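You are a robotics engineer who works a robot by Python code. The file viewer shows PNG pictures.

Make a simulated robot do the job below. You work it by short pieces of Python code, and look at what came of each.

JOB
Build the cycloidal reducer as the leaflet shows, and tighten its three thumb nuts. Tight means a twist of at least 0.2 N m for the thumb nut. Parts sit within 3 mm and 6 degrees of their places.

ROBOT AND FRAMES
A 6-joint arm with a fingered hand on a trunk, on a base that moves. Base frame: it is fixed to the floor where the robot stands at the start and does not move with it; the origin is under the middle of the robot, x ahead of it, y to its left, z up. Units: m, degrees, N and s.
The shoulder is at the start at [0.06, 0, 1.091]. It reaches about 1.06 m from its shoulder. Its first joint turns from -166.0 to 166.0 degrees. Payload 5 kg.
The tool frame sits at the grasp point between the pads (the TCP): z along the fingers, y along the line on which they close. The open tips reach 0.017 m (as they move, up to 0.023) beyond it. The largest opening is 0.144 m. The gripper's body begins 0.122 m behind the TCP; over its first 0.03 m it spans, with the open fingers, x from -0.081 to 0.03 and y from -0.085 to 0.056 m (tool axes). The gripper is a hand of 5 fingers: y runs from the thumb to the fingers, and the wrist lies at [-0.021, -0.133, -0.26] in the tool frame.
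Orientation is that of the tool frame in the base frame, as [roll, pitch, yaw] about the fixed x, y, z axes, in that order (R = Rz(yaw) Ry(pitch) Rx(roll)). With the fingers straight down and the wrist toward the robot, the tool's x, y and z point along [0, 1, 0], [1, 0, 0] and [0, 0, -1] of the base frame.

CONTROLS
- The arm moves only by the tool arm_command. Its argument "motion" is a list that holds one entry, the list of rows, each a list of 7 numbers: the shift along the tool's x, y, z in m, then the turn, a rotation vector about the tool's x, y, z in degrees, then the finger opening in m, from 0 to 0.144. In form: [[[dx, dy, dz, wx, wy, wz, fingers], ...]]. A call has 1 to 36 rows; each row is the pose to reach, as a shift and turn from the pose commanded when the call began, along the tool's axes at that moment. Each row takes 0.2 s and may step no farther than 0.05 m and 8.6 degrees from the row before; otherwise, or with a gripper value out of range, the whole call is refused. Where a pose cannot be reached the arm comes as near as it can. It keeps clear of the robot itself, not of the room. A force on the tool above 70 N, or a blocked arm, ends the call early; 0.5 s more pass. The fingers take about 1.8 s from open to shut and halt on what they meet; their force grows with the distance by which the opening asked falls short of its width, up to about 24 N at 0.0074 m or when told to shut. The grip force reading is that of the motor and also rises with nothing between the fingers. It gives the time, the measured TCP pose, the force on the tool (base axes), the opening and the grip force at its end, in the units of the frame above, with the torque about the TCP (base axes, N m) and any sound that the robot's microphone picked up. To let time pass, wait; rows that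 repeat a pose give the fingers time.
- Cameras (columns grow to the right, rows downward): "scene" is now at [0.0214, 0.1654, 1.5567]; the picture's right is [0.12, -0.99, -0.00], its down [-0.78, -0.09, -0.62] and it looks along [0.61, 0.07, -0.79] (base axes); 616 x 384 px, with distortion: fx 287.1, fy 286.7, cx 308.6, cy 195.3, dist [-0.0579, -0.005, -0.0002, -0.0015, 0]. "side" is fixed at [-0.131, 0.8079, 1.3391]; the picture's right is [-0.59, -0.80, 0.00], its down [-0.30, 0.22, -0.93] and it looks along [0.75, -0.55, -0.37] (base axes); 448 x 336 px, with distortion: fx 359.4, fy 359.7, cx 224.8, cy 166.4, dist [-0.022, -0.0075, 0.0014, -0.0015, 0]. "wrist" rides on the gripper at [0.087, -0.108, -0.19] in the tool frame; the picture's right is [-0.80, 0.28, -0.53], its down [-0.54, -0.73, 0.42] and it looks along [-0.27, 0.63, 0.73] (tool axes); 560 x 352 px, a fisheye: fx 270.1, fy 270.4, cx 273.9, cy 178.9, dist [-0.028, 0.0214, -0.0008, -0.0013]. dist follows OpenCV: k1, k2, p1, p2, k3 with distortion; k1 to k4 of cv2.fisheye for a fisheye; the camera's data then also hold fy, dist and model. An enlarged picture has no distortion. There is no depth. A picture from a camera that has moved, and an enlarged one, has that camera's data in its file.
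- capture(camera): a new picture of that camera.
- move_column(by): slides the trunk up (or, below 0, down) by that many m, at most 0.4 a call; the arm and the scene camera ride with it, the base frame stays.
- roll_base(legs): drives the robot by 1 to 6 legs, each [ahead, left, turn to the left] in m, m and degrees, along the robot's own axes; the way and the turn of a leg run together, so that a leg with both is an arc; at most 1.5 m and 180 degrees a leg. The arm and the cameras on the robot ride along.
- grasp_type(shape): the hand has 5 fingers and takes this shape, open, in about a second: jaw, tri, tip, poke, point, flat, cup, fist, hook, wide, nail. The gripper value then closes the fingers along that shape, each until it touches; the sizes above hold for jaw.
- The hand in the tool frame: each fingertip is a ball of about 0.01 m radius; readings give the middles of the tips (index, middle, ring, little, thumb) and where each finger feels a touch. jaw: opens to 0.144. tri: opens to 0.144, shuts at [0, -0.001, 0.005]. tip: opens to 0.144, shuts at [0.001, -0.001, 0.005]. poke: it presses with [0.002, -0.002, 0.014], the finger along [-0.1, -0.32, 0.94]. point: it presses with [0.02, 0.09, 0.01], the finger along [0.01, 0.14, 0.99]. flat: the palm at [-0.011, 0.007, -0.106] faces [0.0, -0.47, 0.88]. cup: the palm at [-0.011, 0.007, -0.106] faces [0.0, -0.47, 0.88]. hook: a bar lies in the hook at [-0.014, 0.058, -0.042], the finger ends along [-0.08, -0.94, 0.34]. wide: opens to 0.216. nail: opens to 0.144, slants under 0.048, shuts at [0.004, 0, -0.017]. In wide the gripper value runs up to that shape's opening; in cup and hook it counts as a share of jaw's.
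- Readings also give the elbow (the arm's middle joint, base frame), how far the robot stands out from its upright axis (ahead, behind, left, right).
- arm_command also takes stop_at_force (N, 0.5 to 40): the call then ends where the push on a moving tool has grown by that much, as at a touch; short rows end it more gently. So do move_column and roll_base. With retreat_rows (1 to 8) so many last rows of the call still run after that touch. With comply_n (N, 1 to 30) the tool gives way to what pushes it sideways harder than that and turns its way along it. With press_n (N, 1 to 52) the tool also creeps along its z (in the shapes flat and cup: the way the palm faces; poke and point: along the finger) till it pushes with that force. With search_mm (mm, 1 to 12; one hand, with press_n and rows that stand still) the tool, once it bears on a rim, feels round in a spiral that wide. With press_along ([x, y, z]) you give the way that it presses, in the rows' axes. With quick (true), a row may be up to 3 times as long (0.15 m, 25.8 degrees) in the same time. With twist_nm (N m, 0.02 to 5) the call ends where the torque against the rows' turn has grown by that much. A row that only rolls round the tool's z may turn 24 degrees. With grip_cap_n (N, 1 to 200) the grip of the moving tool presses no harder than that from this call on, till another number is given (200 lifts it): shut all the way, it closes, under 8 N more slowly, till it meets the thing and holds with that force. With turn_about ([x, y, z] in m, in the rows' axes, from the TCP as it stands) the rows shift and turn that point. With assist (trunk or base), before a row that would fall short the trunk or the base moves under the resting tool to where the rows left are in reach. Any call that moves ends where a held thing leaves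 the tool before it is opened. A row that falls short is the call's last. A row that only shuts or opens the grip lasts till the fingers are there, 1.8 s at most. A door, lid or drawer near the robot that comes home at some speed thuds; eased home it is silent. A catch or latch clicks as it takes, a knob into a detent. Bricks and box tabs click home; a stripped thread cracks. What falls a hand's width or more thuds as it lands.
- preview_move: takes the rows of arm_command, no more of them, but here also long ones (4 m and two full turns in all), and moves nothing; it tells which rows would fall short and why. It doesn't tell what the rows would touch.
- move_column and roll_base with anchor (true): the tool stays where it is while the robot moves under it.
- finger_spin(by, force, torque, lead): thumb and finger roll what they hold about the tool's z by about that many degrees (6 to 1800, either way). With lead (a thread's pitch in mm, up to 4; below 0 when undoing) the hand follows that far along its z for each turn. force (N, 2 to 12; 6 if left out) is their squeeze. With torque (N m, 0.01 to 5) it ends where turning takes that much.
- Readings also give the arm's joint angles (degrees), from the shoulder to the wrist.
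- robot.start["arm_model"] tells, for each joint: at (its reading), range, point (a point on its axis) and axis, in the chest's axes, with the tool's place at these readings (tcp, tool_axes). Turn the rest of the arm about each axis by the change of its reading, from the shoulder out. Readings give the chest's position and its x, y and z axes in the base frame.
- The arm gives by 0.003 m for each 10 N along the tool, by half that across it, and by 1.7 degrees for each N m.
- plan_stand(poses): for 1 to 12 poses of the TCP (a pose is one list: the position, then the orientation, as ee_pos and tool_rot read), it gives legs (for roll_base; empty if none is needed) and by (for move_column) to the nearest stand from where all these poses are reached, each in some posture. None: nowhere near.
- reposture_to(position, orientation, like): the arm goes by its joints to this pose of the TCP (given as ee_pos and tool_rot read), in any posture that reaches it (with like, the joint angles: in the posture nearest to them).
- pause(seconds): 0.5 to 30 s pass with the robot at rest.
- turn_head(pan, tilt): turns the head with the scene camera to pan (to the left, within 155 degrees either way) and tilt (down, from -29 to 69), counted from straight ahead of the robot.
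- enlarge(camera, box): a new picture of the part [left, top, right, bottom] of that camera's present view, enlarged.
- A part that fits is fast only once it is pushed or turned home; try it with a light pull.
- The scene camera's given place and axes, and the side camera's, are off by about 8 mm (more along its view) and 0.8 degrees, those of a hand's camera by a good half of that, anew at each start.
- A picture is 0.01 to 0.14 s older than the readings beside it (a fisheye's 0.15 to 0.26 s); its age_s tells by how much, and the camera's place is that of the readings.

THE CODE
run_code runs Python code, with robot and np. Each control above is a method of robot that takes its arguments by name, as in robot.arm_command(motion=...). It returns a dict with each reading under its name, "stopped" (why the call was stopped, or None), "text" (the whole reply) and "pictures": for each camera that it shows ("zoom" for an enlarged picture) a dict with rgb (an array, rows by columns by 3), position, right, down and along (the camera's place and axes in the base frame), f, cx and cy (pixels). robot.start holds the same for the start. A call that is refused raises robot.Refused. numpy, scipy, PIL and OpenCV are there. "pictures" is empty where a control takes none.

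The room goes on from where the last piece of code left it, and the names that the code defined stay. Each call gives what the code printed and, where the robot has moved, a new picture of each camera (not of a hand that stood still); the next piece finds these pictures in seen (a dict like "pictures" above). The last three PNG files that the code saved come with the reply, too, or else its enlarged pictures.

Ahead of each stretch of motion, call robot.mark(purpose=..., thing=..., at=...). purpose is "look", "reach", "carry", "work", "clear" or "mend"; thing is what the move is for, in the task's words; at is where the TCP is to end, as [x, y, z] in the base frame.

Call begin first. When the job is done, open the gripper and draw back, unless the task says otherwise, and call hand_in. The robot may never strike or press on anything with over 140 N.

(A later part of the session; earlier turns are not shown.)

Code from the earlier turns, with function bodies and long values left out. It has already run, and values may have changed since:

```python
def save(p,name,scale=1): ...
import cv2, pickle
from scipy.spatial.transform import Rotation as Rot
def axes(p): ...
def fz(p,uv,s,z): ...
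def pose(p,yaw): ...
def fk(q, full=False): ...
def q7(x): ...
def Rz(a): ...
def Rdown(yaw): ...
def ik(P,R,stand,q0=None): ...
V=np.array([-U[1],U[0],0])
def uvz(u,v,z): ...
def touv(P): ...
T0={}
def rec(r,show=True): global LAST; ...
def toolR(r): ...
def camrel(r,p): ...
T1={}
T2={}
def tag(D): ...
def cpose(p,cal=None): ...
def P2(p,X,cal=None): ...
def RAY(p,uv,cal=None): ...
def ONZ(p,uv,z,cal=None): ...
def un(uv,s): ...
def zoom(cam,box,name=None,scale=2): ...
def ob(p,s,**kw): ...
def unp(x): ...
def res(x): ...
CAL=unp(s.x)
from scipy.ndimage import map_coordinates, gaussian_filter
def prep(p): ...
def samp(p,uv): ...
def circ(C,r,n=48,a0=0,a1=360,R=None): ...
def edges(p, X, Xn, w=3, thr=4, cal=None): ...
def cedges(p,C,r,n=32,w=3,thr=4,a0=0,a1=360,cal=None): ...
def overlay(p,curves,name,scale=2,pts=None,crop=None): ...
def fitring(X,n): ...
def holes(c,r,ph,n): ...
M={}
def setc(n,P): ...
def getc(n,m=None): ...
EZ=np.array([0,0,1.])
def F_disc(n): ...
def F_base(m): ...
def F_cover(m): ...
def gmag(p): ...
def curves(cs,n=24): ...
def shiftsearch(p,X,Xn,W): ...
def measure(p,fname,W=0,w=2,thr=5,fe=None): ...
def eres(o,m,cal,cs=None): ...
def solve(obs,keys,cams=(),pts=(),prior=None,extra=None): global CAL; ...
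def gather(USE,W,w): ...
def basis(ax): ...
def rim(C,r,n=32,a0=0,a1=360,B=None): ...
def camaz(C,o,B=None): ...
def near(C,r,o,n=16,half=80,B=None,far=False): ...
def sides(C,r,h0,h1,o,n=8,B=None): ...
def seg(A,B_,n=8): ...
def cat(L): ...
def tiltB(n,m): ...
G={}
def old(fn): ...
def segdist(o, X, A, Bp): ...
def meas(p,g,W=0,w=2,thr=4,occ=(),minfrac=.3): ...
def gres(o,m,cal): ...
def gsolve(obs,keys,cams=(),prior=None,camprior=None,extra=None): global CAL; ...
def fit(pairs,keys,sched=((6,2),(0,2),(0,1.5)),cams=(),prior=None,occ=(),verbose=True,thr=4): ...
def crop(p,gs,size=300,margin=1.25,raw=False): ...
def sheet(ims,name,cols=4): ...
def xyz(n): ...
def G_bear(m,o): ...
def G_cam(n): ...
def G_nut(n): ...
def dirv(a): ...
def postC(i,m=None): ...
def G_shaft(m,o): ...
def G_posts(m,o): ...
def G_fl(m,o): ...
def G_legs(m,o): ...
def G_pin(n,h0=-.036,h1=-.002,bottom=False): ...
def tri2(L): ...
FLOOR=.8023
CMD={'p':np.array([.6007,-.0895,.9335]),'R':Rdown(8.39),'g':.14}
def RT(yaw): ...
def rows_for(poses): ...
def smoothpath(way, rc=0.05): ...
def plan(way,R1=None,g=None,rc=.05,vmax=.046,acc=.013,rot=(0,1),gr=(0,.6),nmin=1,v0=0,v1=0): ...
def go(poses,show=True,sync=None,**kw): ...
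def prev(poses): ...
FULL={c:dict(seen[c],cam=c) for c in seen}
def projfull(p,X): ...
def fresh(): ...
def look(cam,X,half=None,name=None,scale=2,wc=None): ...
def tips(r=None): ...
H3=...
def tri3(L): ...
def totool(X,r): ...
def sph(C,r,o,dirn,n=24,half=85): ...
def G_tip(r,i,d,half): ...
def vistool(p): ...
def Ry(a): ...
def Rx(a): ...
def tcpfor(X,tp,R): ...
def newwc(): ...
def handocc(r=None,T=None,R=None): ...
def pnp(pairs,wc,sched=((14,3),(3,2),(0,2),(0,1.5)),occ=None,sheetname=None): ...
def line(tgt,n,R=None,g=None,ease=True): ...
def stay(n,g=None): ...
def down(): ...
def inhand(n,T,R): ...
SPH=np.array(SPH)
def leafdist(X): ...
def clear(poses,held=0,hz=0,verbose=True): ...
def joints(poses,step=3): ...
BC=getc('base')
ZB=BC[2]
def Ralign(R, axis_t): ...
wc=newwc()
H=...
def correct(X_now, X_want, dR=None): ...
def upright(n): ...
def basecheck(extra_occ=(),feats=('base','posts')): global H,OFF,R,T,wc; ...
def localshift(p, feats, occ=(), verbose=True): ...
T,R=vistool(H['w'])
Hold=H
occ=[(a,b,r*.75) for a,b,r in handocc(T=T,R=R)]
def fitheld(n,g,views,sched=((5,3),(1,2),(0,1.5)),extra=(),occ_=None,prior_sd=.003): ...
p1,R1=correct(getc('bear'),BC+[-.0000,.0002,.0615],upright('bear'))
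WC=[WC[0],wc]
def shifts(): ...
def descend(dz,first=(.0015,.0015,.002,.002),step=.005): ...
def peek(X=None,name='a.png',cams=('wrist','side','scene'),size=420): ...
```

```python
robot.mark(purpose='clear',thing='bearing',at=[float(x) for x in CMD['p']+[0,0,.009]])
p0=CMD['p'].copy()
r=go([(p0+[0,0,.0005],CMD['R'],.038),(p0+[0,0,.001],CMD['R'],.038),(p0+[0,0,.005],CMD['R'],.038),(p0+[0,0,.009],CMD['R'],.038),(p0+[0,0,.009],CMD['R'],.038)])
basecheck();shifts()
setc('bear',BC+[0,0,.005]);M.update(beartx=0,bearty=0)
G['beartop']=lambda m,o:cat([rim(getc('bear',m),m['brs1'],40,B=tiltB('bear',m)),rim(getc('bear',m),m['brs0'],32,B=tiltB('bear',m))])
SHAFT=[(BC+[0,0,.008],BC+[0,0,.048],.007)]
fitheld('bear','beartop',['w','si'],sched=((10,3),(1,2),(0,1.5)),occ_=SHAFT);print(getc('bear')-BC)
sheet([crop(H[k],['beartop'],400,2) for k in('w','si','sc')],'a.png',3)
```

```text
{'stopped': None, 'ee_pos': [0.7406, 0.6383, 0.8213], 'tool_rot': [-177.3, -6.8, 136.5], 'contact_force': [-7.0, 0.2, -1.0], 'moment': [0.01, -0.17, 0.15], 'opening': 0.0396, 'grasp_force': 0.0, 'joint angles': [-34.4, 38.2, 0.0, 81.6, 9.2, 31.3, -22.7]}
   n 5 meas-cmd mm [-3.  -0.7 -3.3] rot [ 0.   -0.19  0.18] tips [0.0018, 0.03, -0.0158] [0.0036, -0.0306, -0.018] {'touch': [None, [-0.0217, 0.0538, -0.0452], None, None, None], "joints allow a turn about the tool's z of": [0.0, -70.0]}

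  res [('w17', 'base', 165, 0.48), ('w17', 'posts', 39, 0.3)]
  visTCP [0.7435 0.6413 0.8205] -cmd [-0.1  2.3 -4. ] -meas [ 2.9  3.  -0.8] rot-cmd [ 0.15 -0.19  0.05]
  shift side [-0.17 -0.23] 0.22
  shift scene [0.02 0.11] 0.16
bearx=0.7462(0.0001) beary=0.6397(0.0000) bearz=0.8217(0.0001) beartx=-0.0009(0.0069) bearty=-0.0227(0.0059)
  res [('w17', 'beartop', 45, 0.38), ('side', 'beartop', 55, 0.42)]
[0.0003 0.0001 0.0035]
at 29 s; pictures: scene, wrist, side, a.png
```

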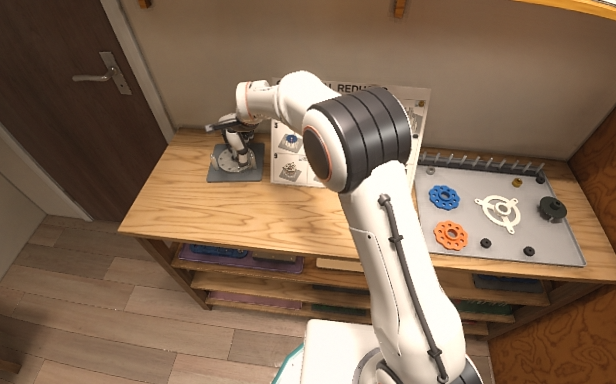

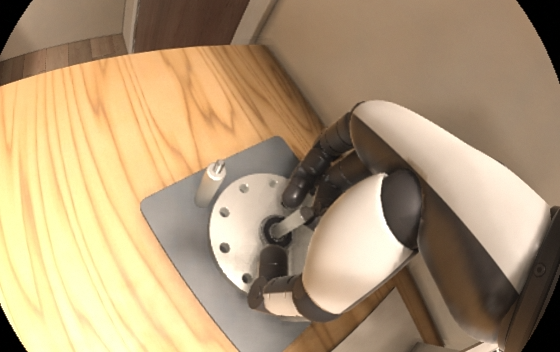

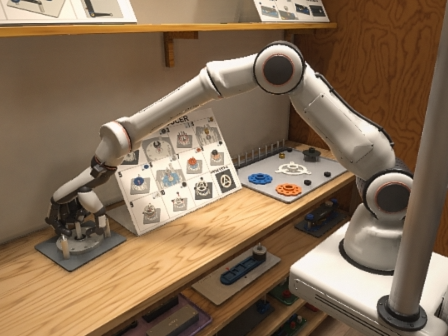

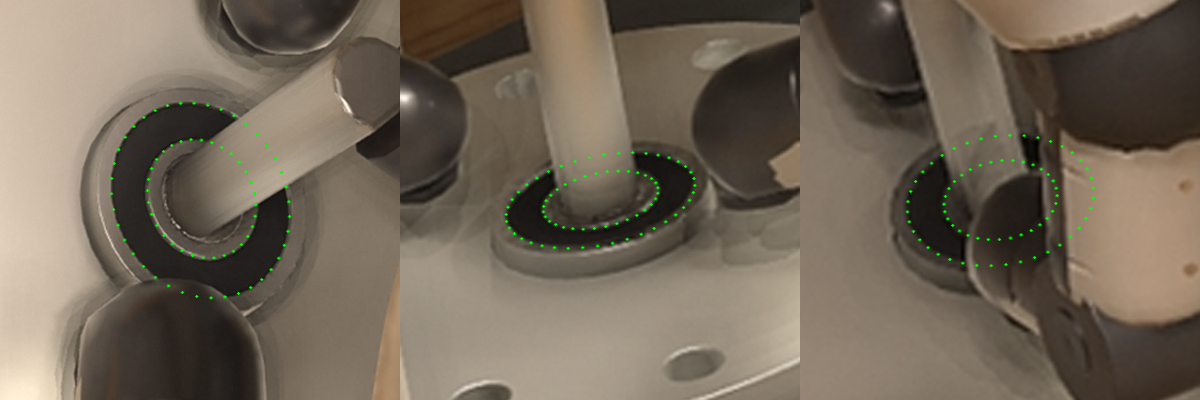

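```python
M['pkd']=.006
G['pocket']=lambda m,o:near(getc('base',m)-EZ*m['pkd'],m['bpk']-.0001,o,20,45,far=True)
fit([(p,'pocket') for p in(T0['sc4'],T1['sc2'],T2['sc2'])],['pkd'],sched=((0,2),(0,1.5)),thr=2)
OFFB=np.array([.0033,.0018,-.0022]);OFFT=np.array([.0047,0,-.001])
p0=CMD['p'].copy()
mid=np.r_[uvz(.77,.49,0)[:2],.945]
pl=plan([p0+[-.004,0,.008],p0+[-.004,0,.075],mid],RT(30),rc=[.006,.05],rot=(.5,1),acc=.012,vmax=.035)
clear(pl)
robot.mark(purpose='clear',thing='bearing',at=[float(x) for x in mid])
r=go(pl)
OFF=OFFT.copy()
P1=getc('pin1');Rg=RT(20)
tgt=tcpfor(P1+[0,0,.022],[0,0,.005],Rg)
robot.mark(purpose='reach',thing='pin',at=[float(x) for x in tgt])
r=rec(robot.grasp_type(shape='tip'));CMD['g']=.14
pl=plan([uvz(.67,.38,.945),uvz(.67,-.12,.93),np.r_[tgt[:2],.905],tgt],Rg,.02,rc=[.15,.18,.03],gr=(0,.3))
print(len(pl));clear(pl);Q=joints(pl)
```

```text
pkd=0.0056(0.0001)
  res [('scene', 'pocket', 14, 0.1), ('scene', 'pocket', 13, 0.08), ('scene', 'pocket', 13, 0.09)]
clear leaflet 0.025 (row 0, sphere 3) wall 0.059 right 0.925
{'stopped': None, 'ee_pos': [0.6933, 0.5954, 0.9431], 'tool_rot': [179.9, -0.1, 128.3], 'contact_force': [0.5, -0.1, 0.0], 'moment': [0.02, 0.03, -0.01], 'opening': 0.0388, 'grasp_force': 0.0, 'joint angles': [-39.6, 18.8, 0.0, 93.4, -20.6, 36.6, 8.2]}
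   n 7 meas-cmd mm [ 1.6 -0.  -1.9] rot [ 0.14 -0.02  0.05] tips [0.0028, 0.0291, -0.016] [0.0036, -0.0306, -0.018] {"joints allow a turn about the tool's z of": [100.0, -110.0]}
{'stopped': None, 'ee_pos': [0.6935, 0.5954, 0.9427], 'tool_rot': [-180.0, -0.1, 128.3], 'contact_force': [0.7, -0.5, 0.5], 'moment': [-0.02, 0.0, -0.01], 'opening': 0.1309, 'grasp_force': 0.0, 'joint angles': [-39.6, 18.9, 0.0, 93.3, -20.5, 36.7, 7.9]}
21
clear leaflet 0.015 (row 17, sphere 12) wall 0.009 right 0.359
J6 min 30, J4 94..135, max step [ 8.  7.  8.  8.  4. 13.] err 0.0 end [ 20.  24.  95.  28.  44. -77.]
at 32 s; pictures: scene, wrist, side
```

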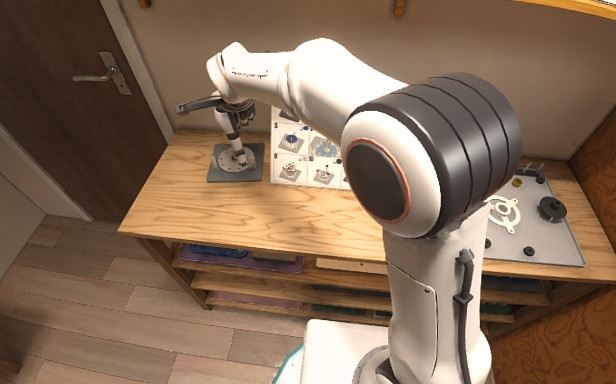

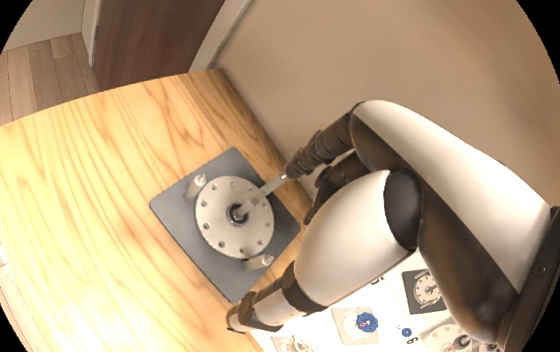

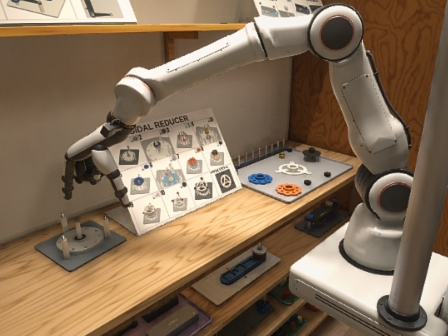

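```python
Rg=RT(6)
tgt=tcpfor(P1+[0,0,.016],[0,0,.005],Rg)
pl=plan([uvz(.67,.38,.945),uvz(.67,-.15,.93),np.r_[tgt[:2],.90]-V*.012,tgt],Rg,.02,rc=[.15,.18,.025],gr=(0,.3))
print(len(pl));c=clear(pl);Q=joints(pl);assert c>.012
robot.mark(purpose='reach',thing='pin',at=[float(x) for x in tgt])
r=go(pl+[pl[-1]])
setc('off',[.004,0,0])
fresh();wc=newwc();CAL[wc]=CAL['wrist'].copy();T=np.array(LAST['ee_pos'])+getc('off')
H={'w':look('wrist',T+[0,0,-.02],1.3,'a.png',1.6,wc=wc),'steel':look('wrist',getc('steel'),1,wc=wc),'sc':look('scene',T+[0,0,.0],1,'b.png',1.6),'si':look('side',T+[0,0,.02],1,'c.png',2)}
```

```text
22
clear leaflet 0.018 (row 21, sphere 14) wall 0.022 right 0.362
J6 min 30, J4 95..136, max step [ 8.  7.  8.  7.  3. 12.] err 0.0 end [ 17.  21. 100.  22.  32. -55.]
{'stopped': None, 'ee_pos': [0.8937, 0.0585, 0.8743], 'tool_rot': [-179.9, 0.2, 104.4], 'contact_force': [0.4, -0.9, 0.0], 'moment': [-0.03, 0.03, 0.03], 'opening': 0.0159, 'grasp_force': 0.2, 'joint angles': [17.2, 21.7, 0.0, 99.5, 22.4, 31.9, -54.7]}
   n 23 meas-cmd mm [ 0.8 -0.9 -3.2] rot [-0.22  0.05  0.15] tips [0.0012, 0.0201, 0.006] [-0.0002, -0.0208, 0.0049] {"joints allow a turn about the tool's z of": [0.0, -100.0]}
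at 37 s; pictures: scene, wrist, side, a.png, b.png, c.png
```

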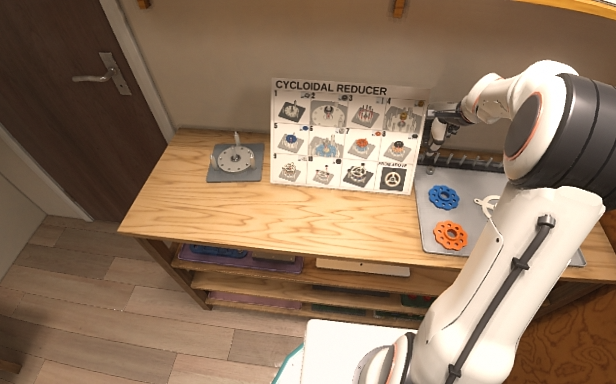

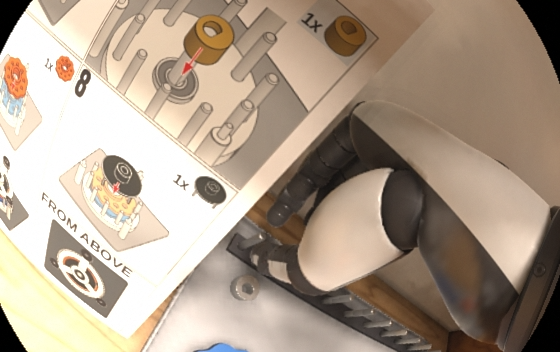

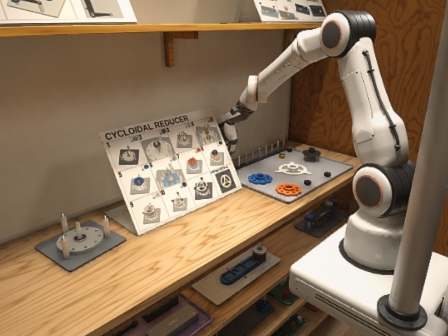

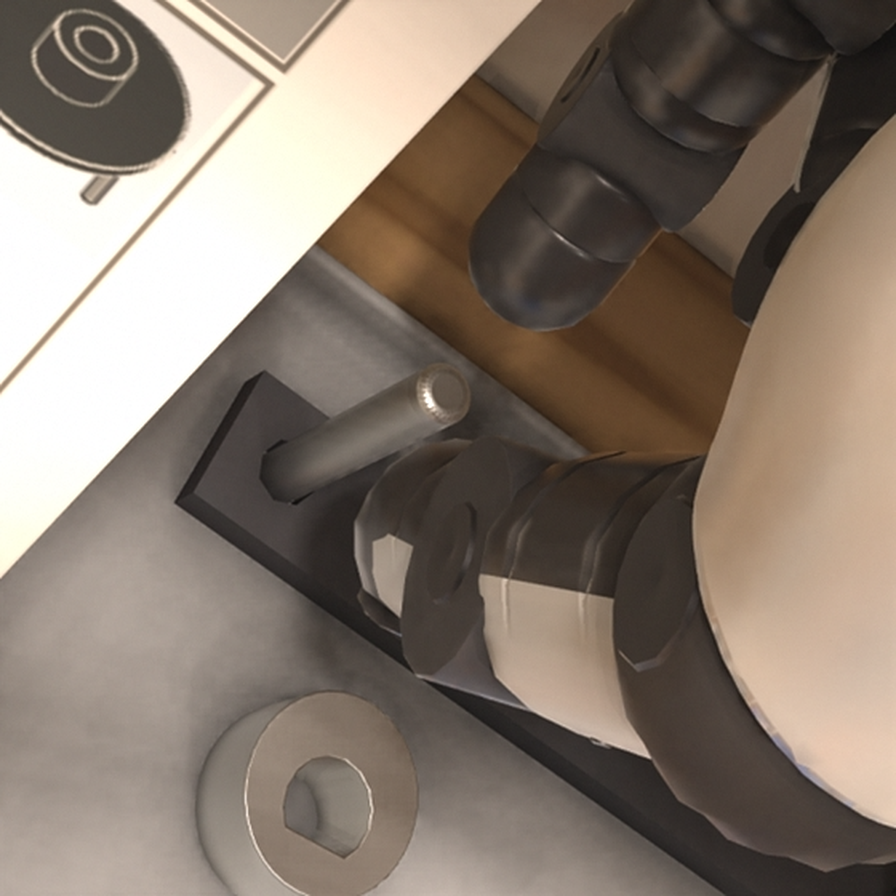

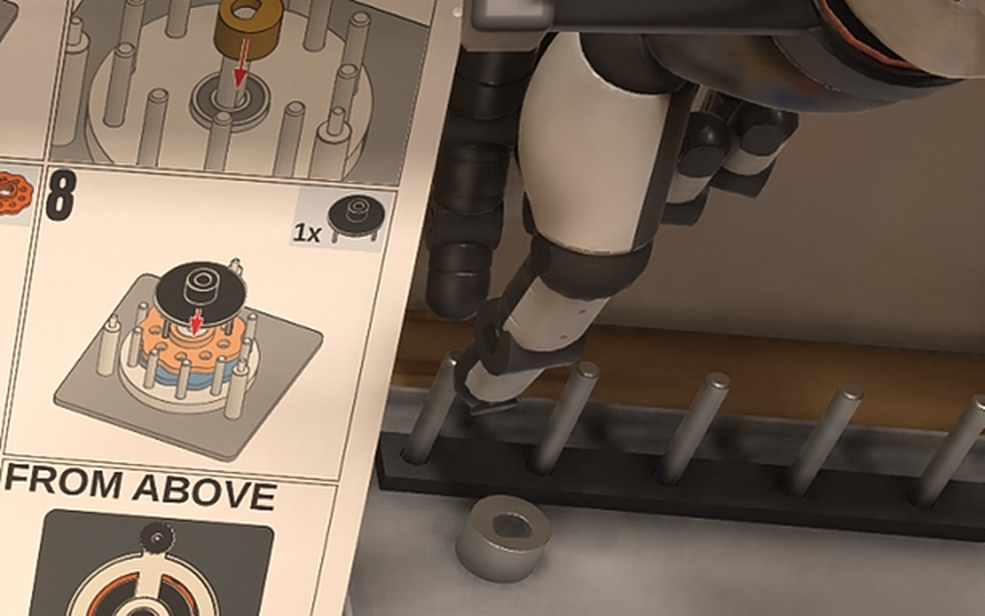

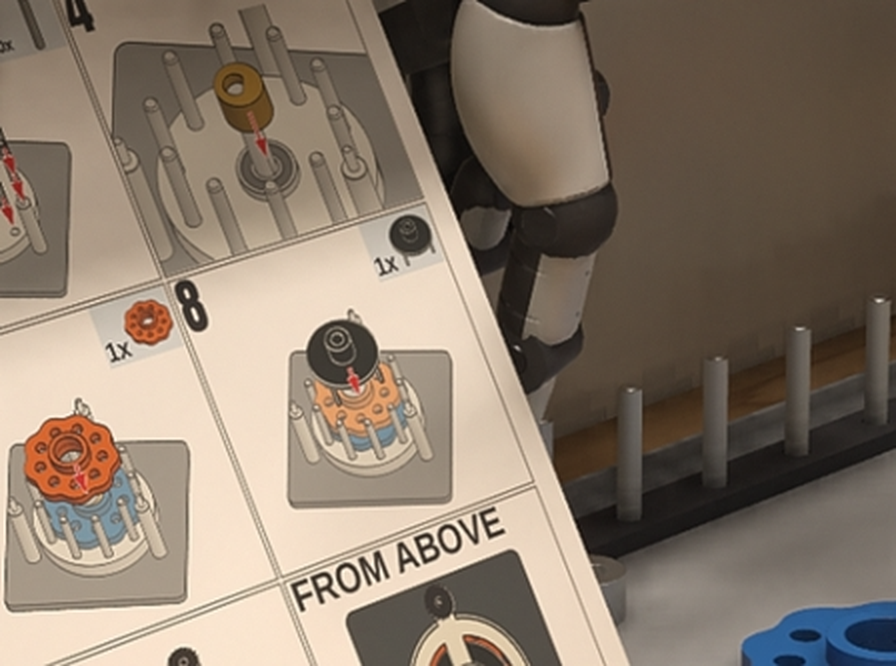

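```python
M.update(pfr=.0028,pch=.0012)
def G_pin(n,h0=-.036,h1=-.003):
    def f(m,o):
        C=getc(n,m);B=tiltB(n,m)
        return cat([sides(C,m['pr'],h0,h1,o,16,B),near(C-B[:,2]*m['pch'],m['pr'],o,10,80,B=B,far=True),near(C,m['pfr'],o,8,70,B=B)])
    return f
for i in range(1,11): G['pin%d'%i]=G_pin('pin%d'%i)
RA=getc('pin1');RD=getc('pin10')-RA;RD/=np.linalg.norm(RD);RN=np.cross(EZ,RD)  # RN points to the wall
M.update(rkw=.010,rkz=.8103,rke=.010)
def G_rack(m,o):
    A=np.r_[RA[:2],m['rkz']]-RD*m['rke'];B_=A+RD*(.378+2*m['rke']);w=RN*m['rkw'];lo=EZ*(FLOOR-m['rkz'])
    return cat([seg(A-w+lo,B_-w+lo,120),seg(A+w,B_+w,120)])
G['rack']=G_rack
fit([(T0['sc0'],'rack'),(T0['sc1'],'rack'),(H3['pins'],'rack'),(T1['wr0'],'rack')],['rkw','rkz'],sched=((0,4),(0,2)))
def coarse(pairs,wc,occ,rng=.005,st=.0005,zs=(0,)):
    data=[]
    for p,g in pairs:
        o=cpose(p)[0];X,Xn=G[g](M,o);vis=np.ones(len(X),bool)
        for A,Bp,r in occ: vis&=segdist(o,X,np.array(A),np.array(Bp))>r
        a=P2(p,X);Hh,W=p['rgb'].shape[:2];vis&=(a[:,0]>4)&(a[:,0]<W-5)&(a[:,1]>4)&(a[:,1]<Hh-5)
        if vis.sum()<4: continue
        X=X[vis];a=a[vis];t=P2(p,Xn[vis])-a;t/=np.linalg.norm(t,axis=1)[:,None]
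        J=np.stack([(P2(p,X-e*1e-3)-a)*1e3 for e in np.eye(3)],-1)
        if '_Gs' not in p:
            g_=np.stack([gaussian_filter(p['rgb'][...,i].astype(np.float32),1.5) for i in range(3)],-1);p['_Gs']=np.gradient(g_,axis=1),np.gradient(g_,axis=0)
        data.append((p,a,np.c_[t[:,1],-t[:,0]],J))
    gr=np.arange(-rng,rng+1e-9,st);D=np.array([(x,y,z) for x in gr for y in gr for z in zs]);S=np.zeros(len(D))
    for p,a,n,J in data:
        Hh,W=p['rgb'].shape[:2];q=np.round(a[None]+np.einsum('nij,dj->dni',J,D)).astype(int);u=np.clip(q[...,0],0,W-1);v=np.clip(q[...,1],0,Hh-1);gx,gy=p['_Gs']
        S+=np.sqrt(np.linalg.norm(gx[v,u]*n[None,:,:1]+gy[v,u]*n[None,:,1:],axis=2)).sum(1)
    d=D[S.argmax()];CAL[wc]=CAL[wc].copy();CAL[wc][:3]+=axes(pairs[0][0]).T@d
    return d
def pnp(pairs,wc,occ=None,sheetname=None,sched=((0,4),(0,2.5),(0,1.5))):
    occ=handocc() if occ is None else occ
    d=coarse(pairs,wc,occ,zs=(-.001,0,.001))
    for W,w in sched:
        obs=[o for o in (meas(p,g,W,w,3,occ,.02) for p,g in pairs) if o is not None and len(o['e'])]
        gsolve(obs,[],[wc])
    T,R=vistool(pairs[0][0])
    print('  pnp',[(o['f'],len(o['e']),round(float(np.median(np.abs(gres(o,M,CAL)))),2)) for o in obs],'coarse',d*1e3)
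    print('  visTCP',T,'-cmd',np.round((T-CMD['p'])*1e3,1),'-meas',np.round((T-LAST['ee_pos'])*1e3,1),'rot-cmd',np.round(np.degrees(Rot.from_matrix(R@CMD['R'].T).as_rotvec()),2))
    if sheetname: sheet([crop(o['p'],o['f']) for o in obs],sheetname)
    return T,R
def initwc(off):
    # start the wrist camera's correction from the expected hand offset
    p=dict(FULL['wrist'],cam='wrist');Tn,_=vistool(p);n=newwc();CAL[n]=CAL['wrist'].copy()
    CAL[n][:3]+=axes(p).T@(np.array(LAST['ee_pos'])+off-Tn);return n
H['pins']=look('wrist',getc('pin5')-[0,0,.02],1.5,wc=wc)
T,R=pnp([(H['w'],'pin1'),(H['w'],'rack'),(H['steel'],'steel'),(H['pins'],'rack')]+[(H['pins'],'pin%d'%i) for i in(4,5,6,7)],wc,sheetname='a.png')
print(R.T@(P1-T))
```

```text
rkw=0.0106(0.0000) rkz=0.8099(0.0000)
  res [('scene', 'rack', 201, 0.1), ('scene', 'rack', 122, 0.35), ('w3', 'rack', 75, 0.36), ('w1', 'rack', 71, 0.65)]
  pnp [('pin1', 29, 0.25), ('rack', 22, 0.39), ('steel', 110, 0.33), ('rack', 108, 0.14), ('pin4', 34, 0.23), ('pin5', 50, 0.2), ('pin6', 47, 0.16), ('pin7', 50, 0.15)] coarse [-1.5 -1.5  1. ]
  visTCP [0.8964 0.0585 0.8745] -cmd [ 3.5 -0.9 -3. ] -meas [2.7 0.  0.2] rot-cmd [-0.2  -0.24  0.01]
[0.0006 0.0013 0.019 ]
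at 37 s; pictures: a.png
```

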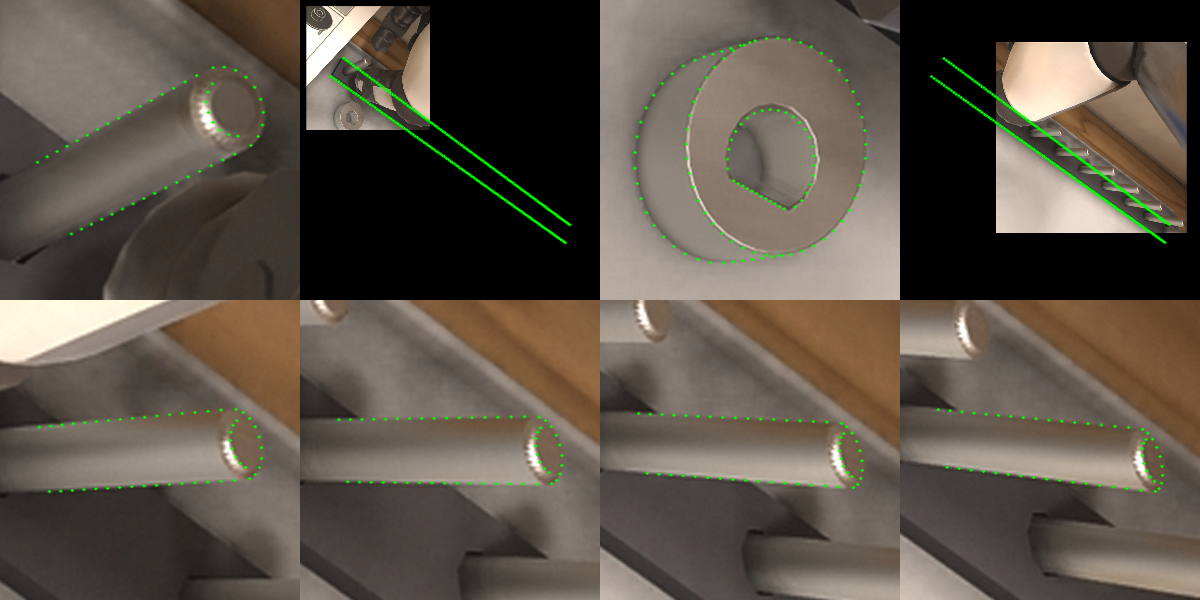

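```python
OFF=T-CMD['p'];setc('off',T-LAST['ee_pos'])
GP=np.array([.0005,-.0005,-.002])
tgt=tcpfor(P1,GP,Rg)
robot.mark(purpose='reach',thing='pin',at=[float(x) for x in tgt])
r=go(line(tgt,4))
r=go(stay(1,0.),grip_cap_n=10)
peek(P1-[0,0,.02],cams=('wrist','scene'),size=500)
```

```text
{'stopped': None, 'ee_pos': [0.8955, 0.06, 0.8556], 'tool_rot': [-179.9, 0.1, 104.5], 'contact_force': [-0.3, -0.4, 0.5], 'moment': [-0.02, 0.02, 0.0], 'opening': 0.0159, 'grasp_force': 0.1, 'joint angles': [17.0, 23.5, 0.0, 99.9, 25.2, 29.6, -56.4]}
   n 4 meas-cmd mm [ 0.8  0.1 -0.9] rot [-0.12  0.07  0.25] tips [0.0012, 0.0201, 0.006] [-0.0002, -0.0208, 0.0049] {"joints allow a turn about the tool's z of": [0.0, -100.0]}
{'stopped': None, 'ee_pos': [0.8956, 0.0602, 0.8555], 'tool_rot': [-180.0, 0.1, 104.4], 'contact_force': [-0.6, -0.1, 0.0], 'moment': [-0.01, 0.02, 0.0], 'opening': 0.0024, 'grasp_force': 9.6, 'joint angles': [17.0, 23.5, 0.0, 100.0, 25.2, 29.5, -56.4]}
   n 1 meas-cmd mm [ 0.9  0.3 -1. ] rot [-0.1  -0.02  0.15] tips [0.0022, 0.0124, 0.0066] [0.0001, -0.0122, 0.0036] {'mean force': [0.17, -0.04, 0.16], 'touch': [[0.0008, 0.0045, 0.0056], None, None, None, [0.0003, -0.0026, 0.0054]], "joints allow a turn about the tool's z of": [0.0, -100.0]}
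at 40 s; pictures: scene, wrist, side, a.png
```

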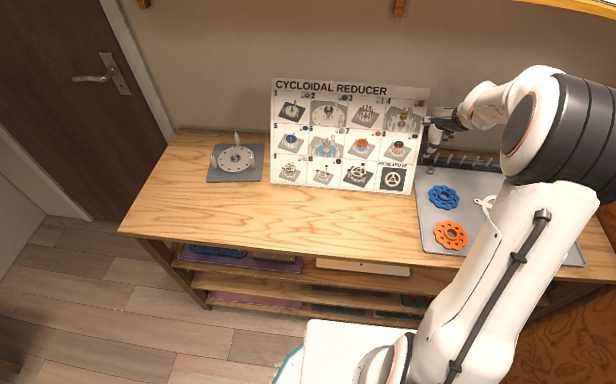

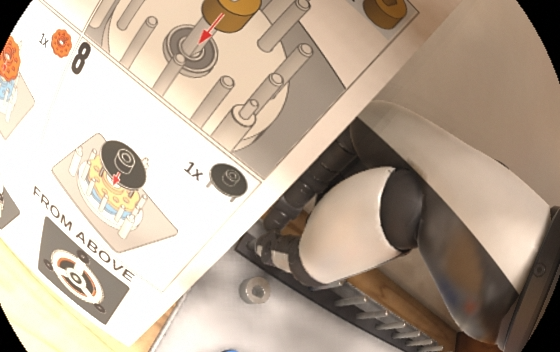

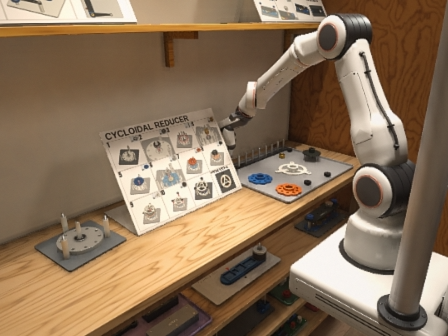

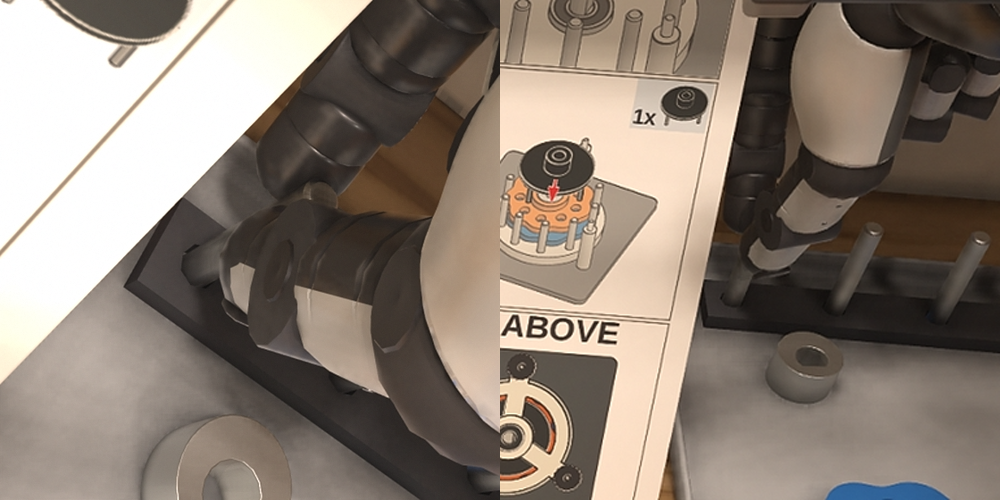

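```python
HOLE=holes(BC,M['bR'],M['basep'],10)
def tipspheres(g):
    h=g/2+.010;S=[]
    def chain(A,B_,ra,rb,n=4):
        for t in np.linspace(0,1,n): S.append(np.r_[np.array(A)*(1-t)+np.array(B_)*t,ra*(1-t)+rb*t])
    chain([.0015,h,.006],[.004,h*.8+.014,-.016],.0100,.0125);chain([.004,h*.8+.014,-.016],[.007,h*.5+.032,-.04],.012,.013)
    chain([0,-h,.0045],[0,-h-.010,-.022],.011,.015);chain([0,-h-.010,-.022],[.003,-h*.5-.03,-.055],.014,.015)
    chain([-.013,.006,-.039],[-.014,.04,-.048],.013,.014);chain([-.036,.002,-.05],[-.036,.035,-.058],.013,.014);chain([-.055,0,-.063],[-.06,.03,-.07],.013,.014)
    return np.array(S)
def cyldist(X,C,r,ztop):
    d=np.linalg.norm(X[:,:2]-C[:2],axis=1)-r;dz=X[:,2]-ztop
    return np.where(dz>0,np.hypot(np.maximum(d,0),dz),d)
def obst(pins):
    return [(BC,.006,ZB+.0504)]+[(postC(i),.007,ZB+.042) for i in range(3)]+[(postC(i),.003,ZB+.054) for i in range(3)]+[(HOLE[j],.004,ZB+.041) for j in pins]
def fclear(Tw,R,g,ob,S=None):
    S=tipspheres(g) if S is None else S;X=Tw+S[:,:3]@R.T
    return min((cyldist(X,*o)-S[:,3]).min() for o in ob)
ys=np.arange(-30,91,10);print('    ',ys)
for j in range(10):
    row=[];lf=[]
    for y in ys:
        Tw=HOLE[j]+[0,0,.039];row.append(fclear(Tw,RT(y),.016,obst([k for k in range(10) if k!=j])))
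        X=Tw+SPH[:,:3]@RT(y).T;lf.append((leafdist(X)-SPH[:,3]).min())
    print(j,np.round(touv(HOLE[j])[:2],3),np.round(np.array(row)*1e3).astype(int),np.round(np.array(lf)*1e3).astype(int))
```

```text
[-30 -20 -10   0  10  20  30  40  50  60  70  80  90]
0 [0.877 0.518] [  6   4   2  -2  -6  -9 -12 -11  -9  -7  -7  -5  -7] [ 34  37  38  36  33  27  24  21  14  -1 -14 -24 -28]
1 [0.873 0.547] [-12 -10  -7  -4   0   3   3   4   6   2  -1  -4  -7] [ 59  65  66  66  63  57  54  50  35  22   9  -6 -16]
2 [0.852 0.569] [-4 -6 -7 -6 -4 -1  3  6  4  3  3  5  5] [76 79 85 87 86 82 77 76 63 50 31 13  0]
3 [0.823 0.574] [-5 -6 -6 -5 -5 -7 -7 -6 -3  1  4  5  3] [82 82 86 92 95 94 90 86 85 71 57 37 20]
4 [0.796 0.56 ] [ -6  -3   1  -3  -6  -7  -6  -3  -6  -7  -7  -7 -11] [77 74 75 79 86 88 88 85 82 80 68 55 36]
5 [0.782 0.534] [ 3  2  2  5  7  3 -1 -4 -6 -7 -5 -4 -7] [61 55 53 55 60 67 70 70 67 64 62 54 42]
6 [0.787 0.505] [-2  1  5  5  2  2  3  6  5  1 -2 -5 -7] [38 30 26 26 31 39 41 45 43 40 38 34 29]
7 [0.808 0.483] [ -5  -6  -6  -4  -1   3   0  -4  -7 -11 -12 -15 -13] [12  3 -2  1 10 12 15 17 15 13 10  8  2]
8 [0.837 0.478] [-4 -6 -7 -6 -6 -7 -6 -4 -1  3  6  3  2] [-12 -11   0  -2  -1   6   0  -2  -5  -7 -10 -17 -21]
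9 [0.864 0.492] [ 5  5  2 -2 -5 -7 -7 -6 -6 -7 -5 -2  2] [  6  10   9  13   9   6   1  -2  -3 -10 -15 -25 -39]
at 40 s; pictures: none, as the robot has not moved
```

```python
ORDER=[1,0,8,9,7,4,3,2,6,5];PLAN={}
for n,j in enumerate(ORDER):
    best=[]
    for lean in((0,) if j not in(7,8,9) else(-10,-15)):
        for y in np.arange(-30,81,5):
            R_=RT(y)@Ry(lean);Tw=HOLE[j]+[0,0,.0335]-R_@[0,0,.0055]
            f=fclear(Tw,R_,.016,obst(ORDER[:n]));lf=min((leafdist(Tw+[0,0,dz]+SPH[:,:3]@R_.T)-SPH[:,3]).min() for dz in(0,.04,.08))
            best.append((min(f,.008,lf/4)-abs(y-30)*2e-5,int(y),lean,round(f*1e3,1),round(lf*1e3)))
    best.sort(reverse=True);PLAN[j]=best[0][1:3];print(j,[b[1:] for b in best[:3]])
def carry_plan(tgt,R1,held=.005,hz=.03,zc=.945,lift=.03,over=None,vin=.47,uc=.68):
    p0=CMD['p'];q=touv(p0)
    way=[p0+[0,0,lift],uvz(q[0]-.07,q[1]-(.02 if q[1]>-.1 else -.02),zc-.02),uvz(uc,max(q[1]+.12,-.04),zc),uvz(uc,vin,zc),np.r_[tgt[:2],over or zc],tgt]
    return plan(way,R1,rc=[.015,.1,.15,.18,.03],rot=(.1,.9),acc=.011)
j=1;OFF=OFFB.copy();Rp=RT(PLAN[j][0])
tgt=tcpfor(HOLE[j]+[0,0,.053+.008],[.0005,.001,-.002],Rp)
pl=carry_plan(tgt,Rp);print(len(pl));clear(pl);Q=joints(pl)
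for p,R_,g in pl: print(np.round(touv(p),3),end=' ')
```

```text
1 [(55, 0, np.float64(8.6), 28), (50, 0, np.float64(6.8), 35), (45, 0, np.float64(5.3), 42)]
0 [(-30, 0, np.float64(5.8), 26), (-25, 0, np.float64(4.5), 26), (-20, 0, np.float64(3.5), 27)]
8 [(-10, -15, np.float64(6.5), 20), (-5, -15, np.float64(4.7), 23), (-15, -15, np.float64(8.4), 18)]
9 [(-15, -10, np.float64(5.2), 21), (-20, -10, np.float64(4.1), 19), (-10, -15, np.float64(3.9), 33)]
7 [(20, -15, np.float64(2.9), 37), (20, -10, np.float64(2.9), 30), (15, -15, np.float64(2.4), 37)]
4 [(30, 0, np.float64(8.9), 88), (25, 0, np.float64(10.2), 90), (20, 0, np.float64(9.1), 88)]
3 [(75, 0, np.float64(6.2), 47), (80, 0, np.float64(5.3), 37), (70, 0, np.float64(4.3), 57)]
2 [(40, 0, np.float64(6.5), 76), (45, 0, np.float64(5.0), 70), (35, 0, np.float64(4.7), 76)]
6 [(45, 0, np.float64(7.9), 43), (50, 0, np.float64(10.0), 43), (55, 0, np.float64(12.3), 42)]
5 [(10, 0, np.float64(6.7), 60), (5, 0, np.float64(6.4), 57), (15, 0, np.float64(4.8), 64)]
25
clear leaflet 0.008 (row 29, sphere 30) wall 0.018 right 0.412
J6 min 30, J4 62..133, max step [ 7.  8. 12.  3.  6.  5.] err 0.0 end [-33.  43.  65.   9.  45. -46.]
[ 0.894 -0.069  0.863] [ 0.893 -0.069  0.88 ] [ 0.874 -0.075  0.898] [ 0.84  -0.079  0.914] [ 0.802 -0.061  0.926] [ 0.767 -0.034  0.933] [ 0.736 -0.002  0.937] [0.713 0.035 0.94 ] [0.696 0.077 0.943] [0.686 0.12  0.944] [0.681 0.164 0.945] [0.68  0.208 0.945] [0.68  0.253 0.945] [0.68  0.297 0.945] [0.682 0.342 0.945] [0.689 0.386 0.945] [0.701 0.428 0.945] [0.723 0.467 0.945] [0.755 0.497 0.945] [0.795 0.516 0.945] [0.837 0.532 0.945] [0.867 0.544 0.93 ] [0.869 0.545 0.903] [0.869 0.545 0.886] [0.869 0.545 0.879]
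at 40 s; pictures: none, as the robot has not moved
```

```python
def carry_plan(tgt,R1,zc=.945,lift=.03,over=None,vin=.48,uc=.68,rot=(.1,.9)):
    p0=CMD['p'];q=touv(p0)
    if q[1]>-.2: way=[p0+[0,0,lift],uvz(uc,min(q[1],-.10),zc),uvz(uc,vin,zc)];rc=[.015,.16,.18,.03]
    else: way=[p0+[0,0,lift],uvz(uc,-.06,zc),uvz(uc,vin,zc)];rc=[.02,.2,.18,.03]
    return plan(way+[np.r_[tgt[:2],over or zc],tgt],R1,rc=rc,rot=rot,acc=.011)
Rp=RT(52);tgt=tcpfor(HOLE[j]+[0,0,.053+.008],[.0005,.001,-.002],Rp)
pl=carry_plan(tgt,Rp);print(len(pl));c=clear(pl);Q=joints(pl);assert c>.015
robot.mark(purpose='carry',thing='pin',at=[float(x) for x in tgt])
r=go(pl+[pl[-1]])
setc('off',[.003,.0035,-.0003])
def basecheck(extra_occ=(),feats=('base','posts'),X=None,sheetname=None):
    global OFF,H,wc,T,R
    fresh();wc=initwc(getc('off'));T=np.array(LAST['ee_pos'])+getc('off');X=T-[0,0,.02] if X is None else X
    H={'w':look('wrist',X,1.1,wc=wc),'base':look('wrist',BC+[0,0,.005],1.8,wc=wc),'si':look('side',BC+[0,0,.04],1),'sc':look('scene',BC+[0,0,.04],1)}
    T,R=pnp([(H['base'],f) for f in feats],wc,occ=handocc()+list(extra_occ),sheetname=sheetname)
    setc('off',T-LAST['ee_pos']);OFF=T-CMD['p']
G['base']=lambda m,o:cat([rim(h,m['br'],24) for h in holes(getc('base',m),m['bR'],m['basep'],10)]+[rim(getc('base',m),m['bRo'],96)])
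basecheck(SHAFT,feats=('base','posts','shaft'))
save(H['w'],'a.png',1.4);save(H['si'],'b.png',2.2);save(H['sc'],'c.png',1.6)
```

```text
26
clear leaflet 0.016 (row 26, sphere 14) wall 0.018 right 0.402
J6 min 30, J4 63..134, max step [ 7.  8. 12.  3.  5.  6.] err 0.0 end [-34.  43.  66.   7.  43. -40.]
{'stopped': None, 'ee_pos': [0.7822, 0.6641, 0.8754], 'tool_rot': [-179.6, 0.0, 150.2], 'contact_force': [-0.3, 0.4, -0.7], 'moment': [-0.02, 0.0, -0.04], 'opening': 0.002, 'grasp_force': 9.8, 'joint angles': [-33.6, 42.9, 0.0, 66.0, 6.9, 43.2, -40.5]}
   n 27 meas-cmd mm [ 0.1  0.1 -4. ] rot [-0.35  0.2  -0.05] tips [0.0022, 0.0119, 0.0067] [0.001, -0.012, 0.0038] {'touch': [[0.0011, 0.0043, 0.0055], None, None, None, [0.0005, -0.0028, 0.0044]], "joints allow a turn about the tool's z of": [90.0, -40.0]}
  pnp [('base', 323, 0.39), ('posts', 72, 0.33)] coarse [-0.5 -1.  -1. ]
  visTCP [0.7849 0.6667 0.8742] -cmd [ 2.8  2.7 -5.2] -meas [ 2.7  2.6 -1.2] rot-cmd [-0.46  0.43 -0.06]
at 45 s; pictures: scene, wrist, side, a.png, b.png, c.png
```

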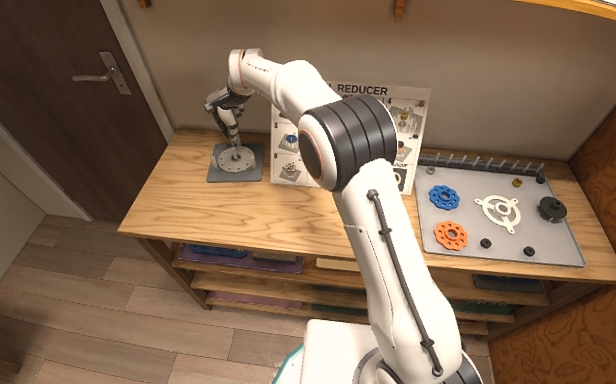

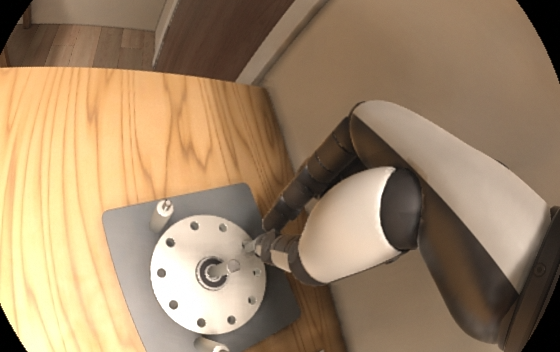

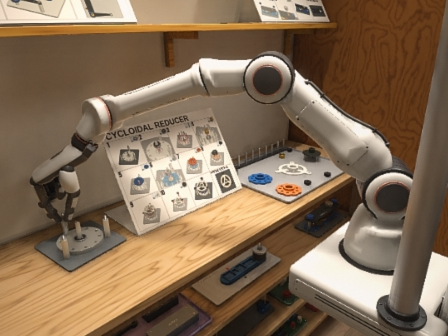

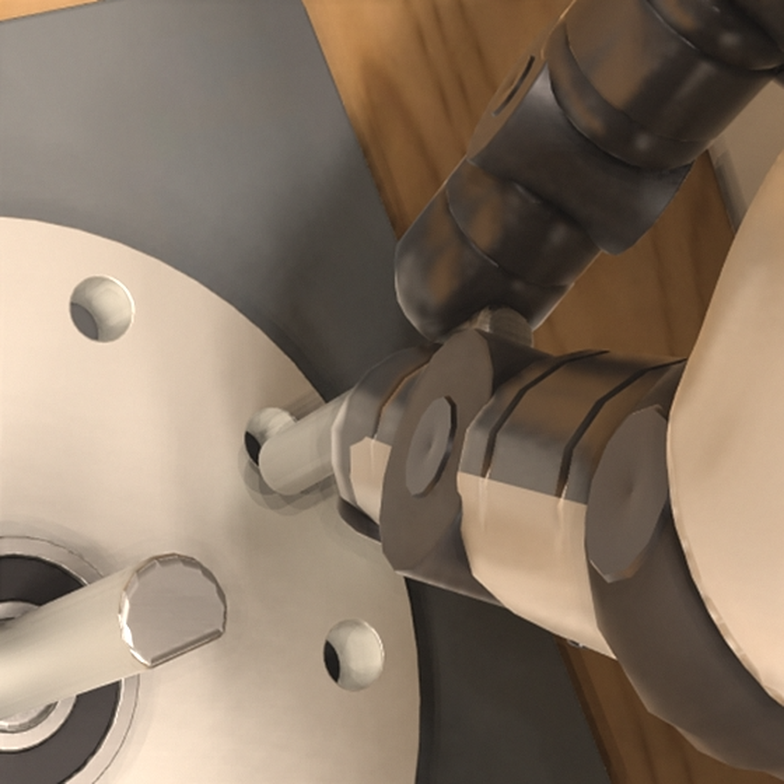

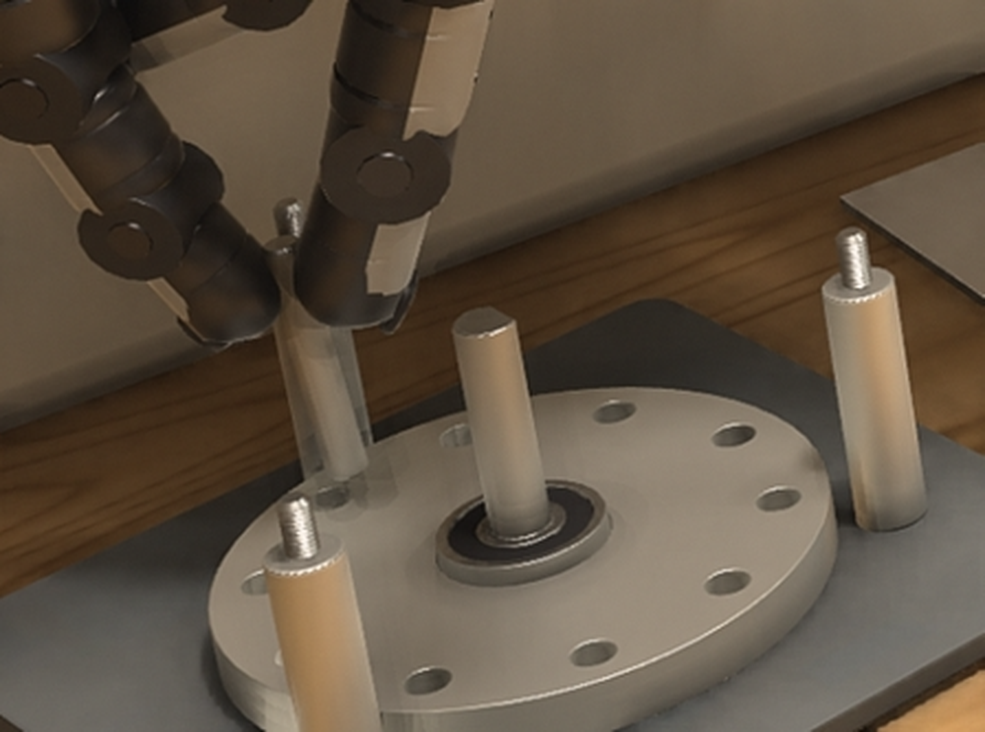

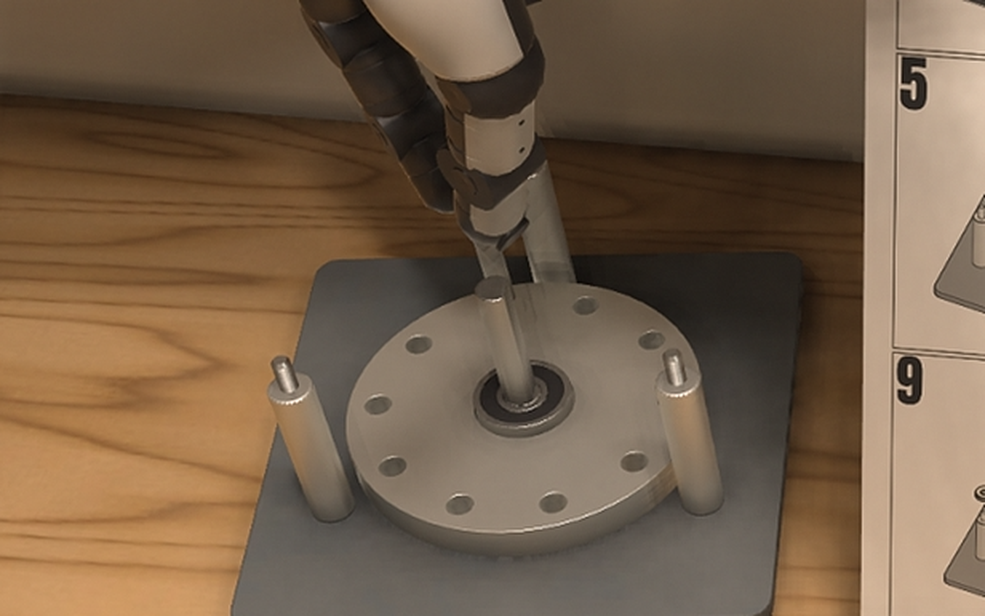

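```python
M.update(pl=.052)
def G_hp(m,o):
    C=getc('hp',m);B=tiltB('hp',m);z=B[:,2];d=o-C;el=np.degrees(np.arcsin(d@z/np.linalg.norm(d)));Tp=C+z*m['pl']
    bot=near(C+z*m['pch'],m['pr'],o,14,75,B) if el>43 else near(C,m['pfr'],o,10,55,B)
    top=near(Tp-z*m['pch'],m['pr'],o,10,70,B,far=True) if el>43 else near(Tp,m['pfr'],o,8,55,B,far=True)
    return cat([sides(C,m['pr'],.002,.040,o,26,B),bot,top])
G['hp']=G_hp
def handocc(r=None,T=None,R=None):
    r=r or LAST;R=toolR(r) if R is None else R;T=(np.array(r['ee_pos'])+getc('off')) if T is None else T
    f=np.array(r['fingertips']);W=lambda x:T+R@np.array(x,float)
    if r['shape']=='nail': a=f[0]+[0,.019,-.009];b=f[4]+[0,-.031,-.008]
    else:
        k=np.clip(1-f[0][1]/.076,0,1);a=f[0]+[.001,.019*k,-.02+.004*k];b=f[4]+[0,-.012*k,-.026]
    return [(W(f[0]),W(a),.0115),(W(a),W([.008,.04,-.095]),.014),(W(f[4]),W(b),.012),(W(b+[.008,0,0]),W(b-[.008,0,0]),.0135),(W(b),W([.005,b[1]*.4-.028,-.06]),.015),(W([.005,-.045,-.07]),W([.008,-.04,-.11]),.024),(W([-.014,.003,-.045]),W([-.014,.025,-.055]),.015)]
def baseocc(pins=()):
    return [(BC+[0,0,.005],BC+[0,0,.047],.0068)]+[(postC(i)-[0,0,.05],postC(i)-[0,0,.003],.008) for i in range(3)]+[(postC(i),postC(i)+[0,0,.011],.0037) for i in range(3)]+[(HOLE[k],HOLE[k]+[0,0,.038],.0047) for k in pins]
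def search(n,g,views,occ,grid,key):
    # brute-force start values: grid holds dicts of parameter values
    best=(-1,None);vis={}
    for v in views:
        p=H[v];o=cpose(p)[0];X=G[g](M,o)[0];ok=np.ones(len(X),bool)
        for A,Bp,r in occ: ok&=segdist(o,X,np.array(A),np.array(Bp))>r
        vis[v]=ok
    for d in grid:
        m=dict(M);m.update(d);s=0
        for v in views:
            p=H[v];X,Xn=G[g](m,cpose(p)[0]);X=X[vis[v]];Xn=Xn[vis[v]]
            if not len(X): continue
            a=P2(p,X);t=P2(p,Xn)-a;t/=np.linalg.norm(t,axis=1)[:,None];gx,gy=gmag(p);Hh,W=p['rgb'].shape[:2]
            u=np.clip(np.round(a[:,0]).astype(int),0,W-1);w=np.clip(np.round(a[:,1]).astype(int),0,Hh-1)
            s+=np.sqrt(np.linalg.norm(gx[w,u]*t[:,1:]-gy[w,u]*t[:,:1],axis=1)).sum()
        if s>best[0]: best=(s,d)
    M.update(best[1])
def fitpin(pins,views=('w','si','sc'),guess=None,free_len=False,name='a.png'):
    global PIN
    f=np.array(LAST['fingertips']);tch=LAST['touch'];mid=np.array([(tch[0][0]+tch[4][0])/2,(tch[0][1]+tch[4][1])/2,.005]);Mw=T+R@mid
    if guess is None:
        l=R@(f[0]-f[4]);l/=np.linalg.norm(l);ax=EZ-l*l[2];ax/=np.linalg.norm(ax);foot=Mw-ax*(M['pl']-.0075);rg=.004
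    else: ax=R@guess[1];foot=T+R@guess[0];rg=.001
    setc('hp',foot);M['hptx'],M['hpty']=ax[0]/ax[2],ax[1]/ax[2]
    occ=handocc(T=T,R=R)+baseocc(pins);grid=[]
    for dx in np.linspace(-rg,rg,17 if rg>.002 else 7):
        for dy in np.linspace(-rg,rg,17 if rg>.002 else 7):
            for dz in((-.002,-.001,0,.001,.002) if guess is None else(0,)):
                F=foot+[dx,dy,dz];a=Mw-F;grid.append(dict(hpx=F[0],hpy=F[1],hpz=F[2],hptx=a[0]/a[2],hpty=a[1]/a[2]))
    search('hp','hp',views,occ,grid,None);z0=M['hpz']
    def ex(m,cal):
        F=getc('hp',m);a=tiltB('hp',m)[:,2];return np.r_[np.cross(Mw-F,a)/.0007,(F[2]-z0)/.002]
    keys=xyz('hp')+['hptx','hpty']+(['pl'] if free_len else [])
    for w in(3,2,1.5):
        obs=[o for o in(meas(H[v],'hp',0,w,1.5,occ,.05) for v in views) if o is not None and len(o['e'])]
        sd=gsolve(obs,keys,extra=ex)
    PIN=(R.T@(getc('hp')-T),R.T@tiltB('hp',M)[:,2])
    print('  pin',[(o['p']['cam'],len(o['e']),round(float(np.median(np.abs(gres(o,M,CAL)))),2)) for o in obs],'sd',np.round([sd[k]*1e3 for k in xyz('hp')],2),'len %.4f'%M['pl'],'tilt',np.round(np.degrees([M['hptx'],M['hpty']]),1),'in tool',PIN)
    sheet([crop(H[v],'hp',400,1.2) for v in('w','si','sc')],name)
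shifts();fitpin([],free_len=True);print((getc('hp')-HOLE[1])*1e3)
```

```text
shift side [-0.17 -0.17] 0.19
  shift scene [-0.11 -0.13] 0.14
  pin [('w19', 28, 0.1), ('side', 47, 0.24), ('scene', 19, 0.15)] sd [0.15 0.05 0.24] len 0.0517 tilt [2.5 3.9] in tool (array([-0.0015, -0.0037,  0.0515]), array([-0.0016,  0.0708, -0.9975]))
[-1.5133 -4.5266  4.5391]
at 45 s; pictures: a.png
```

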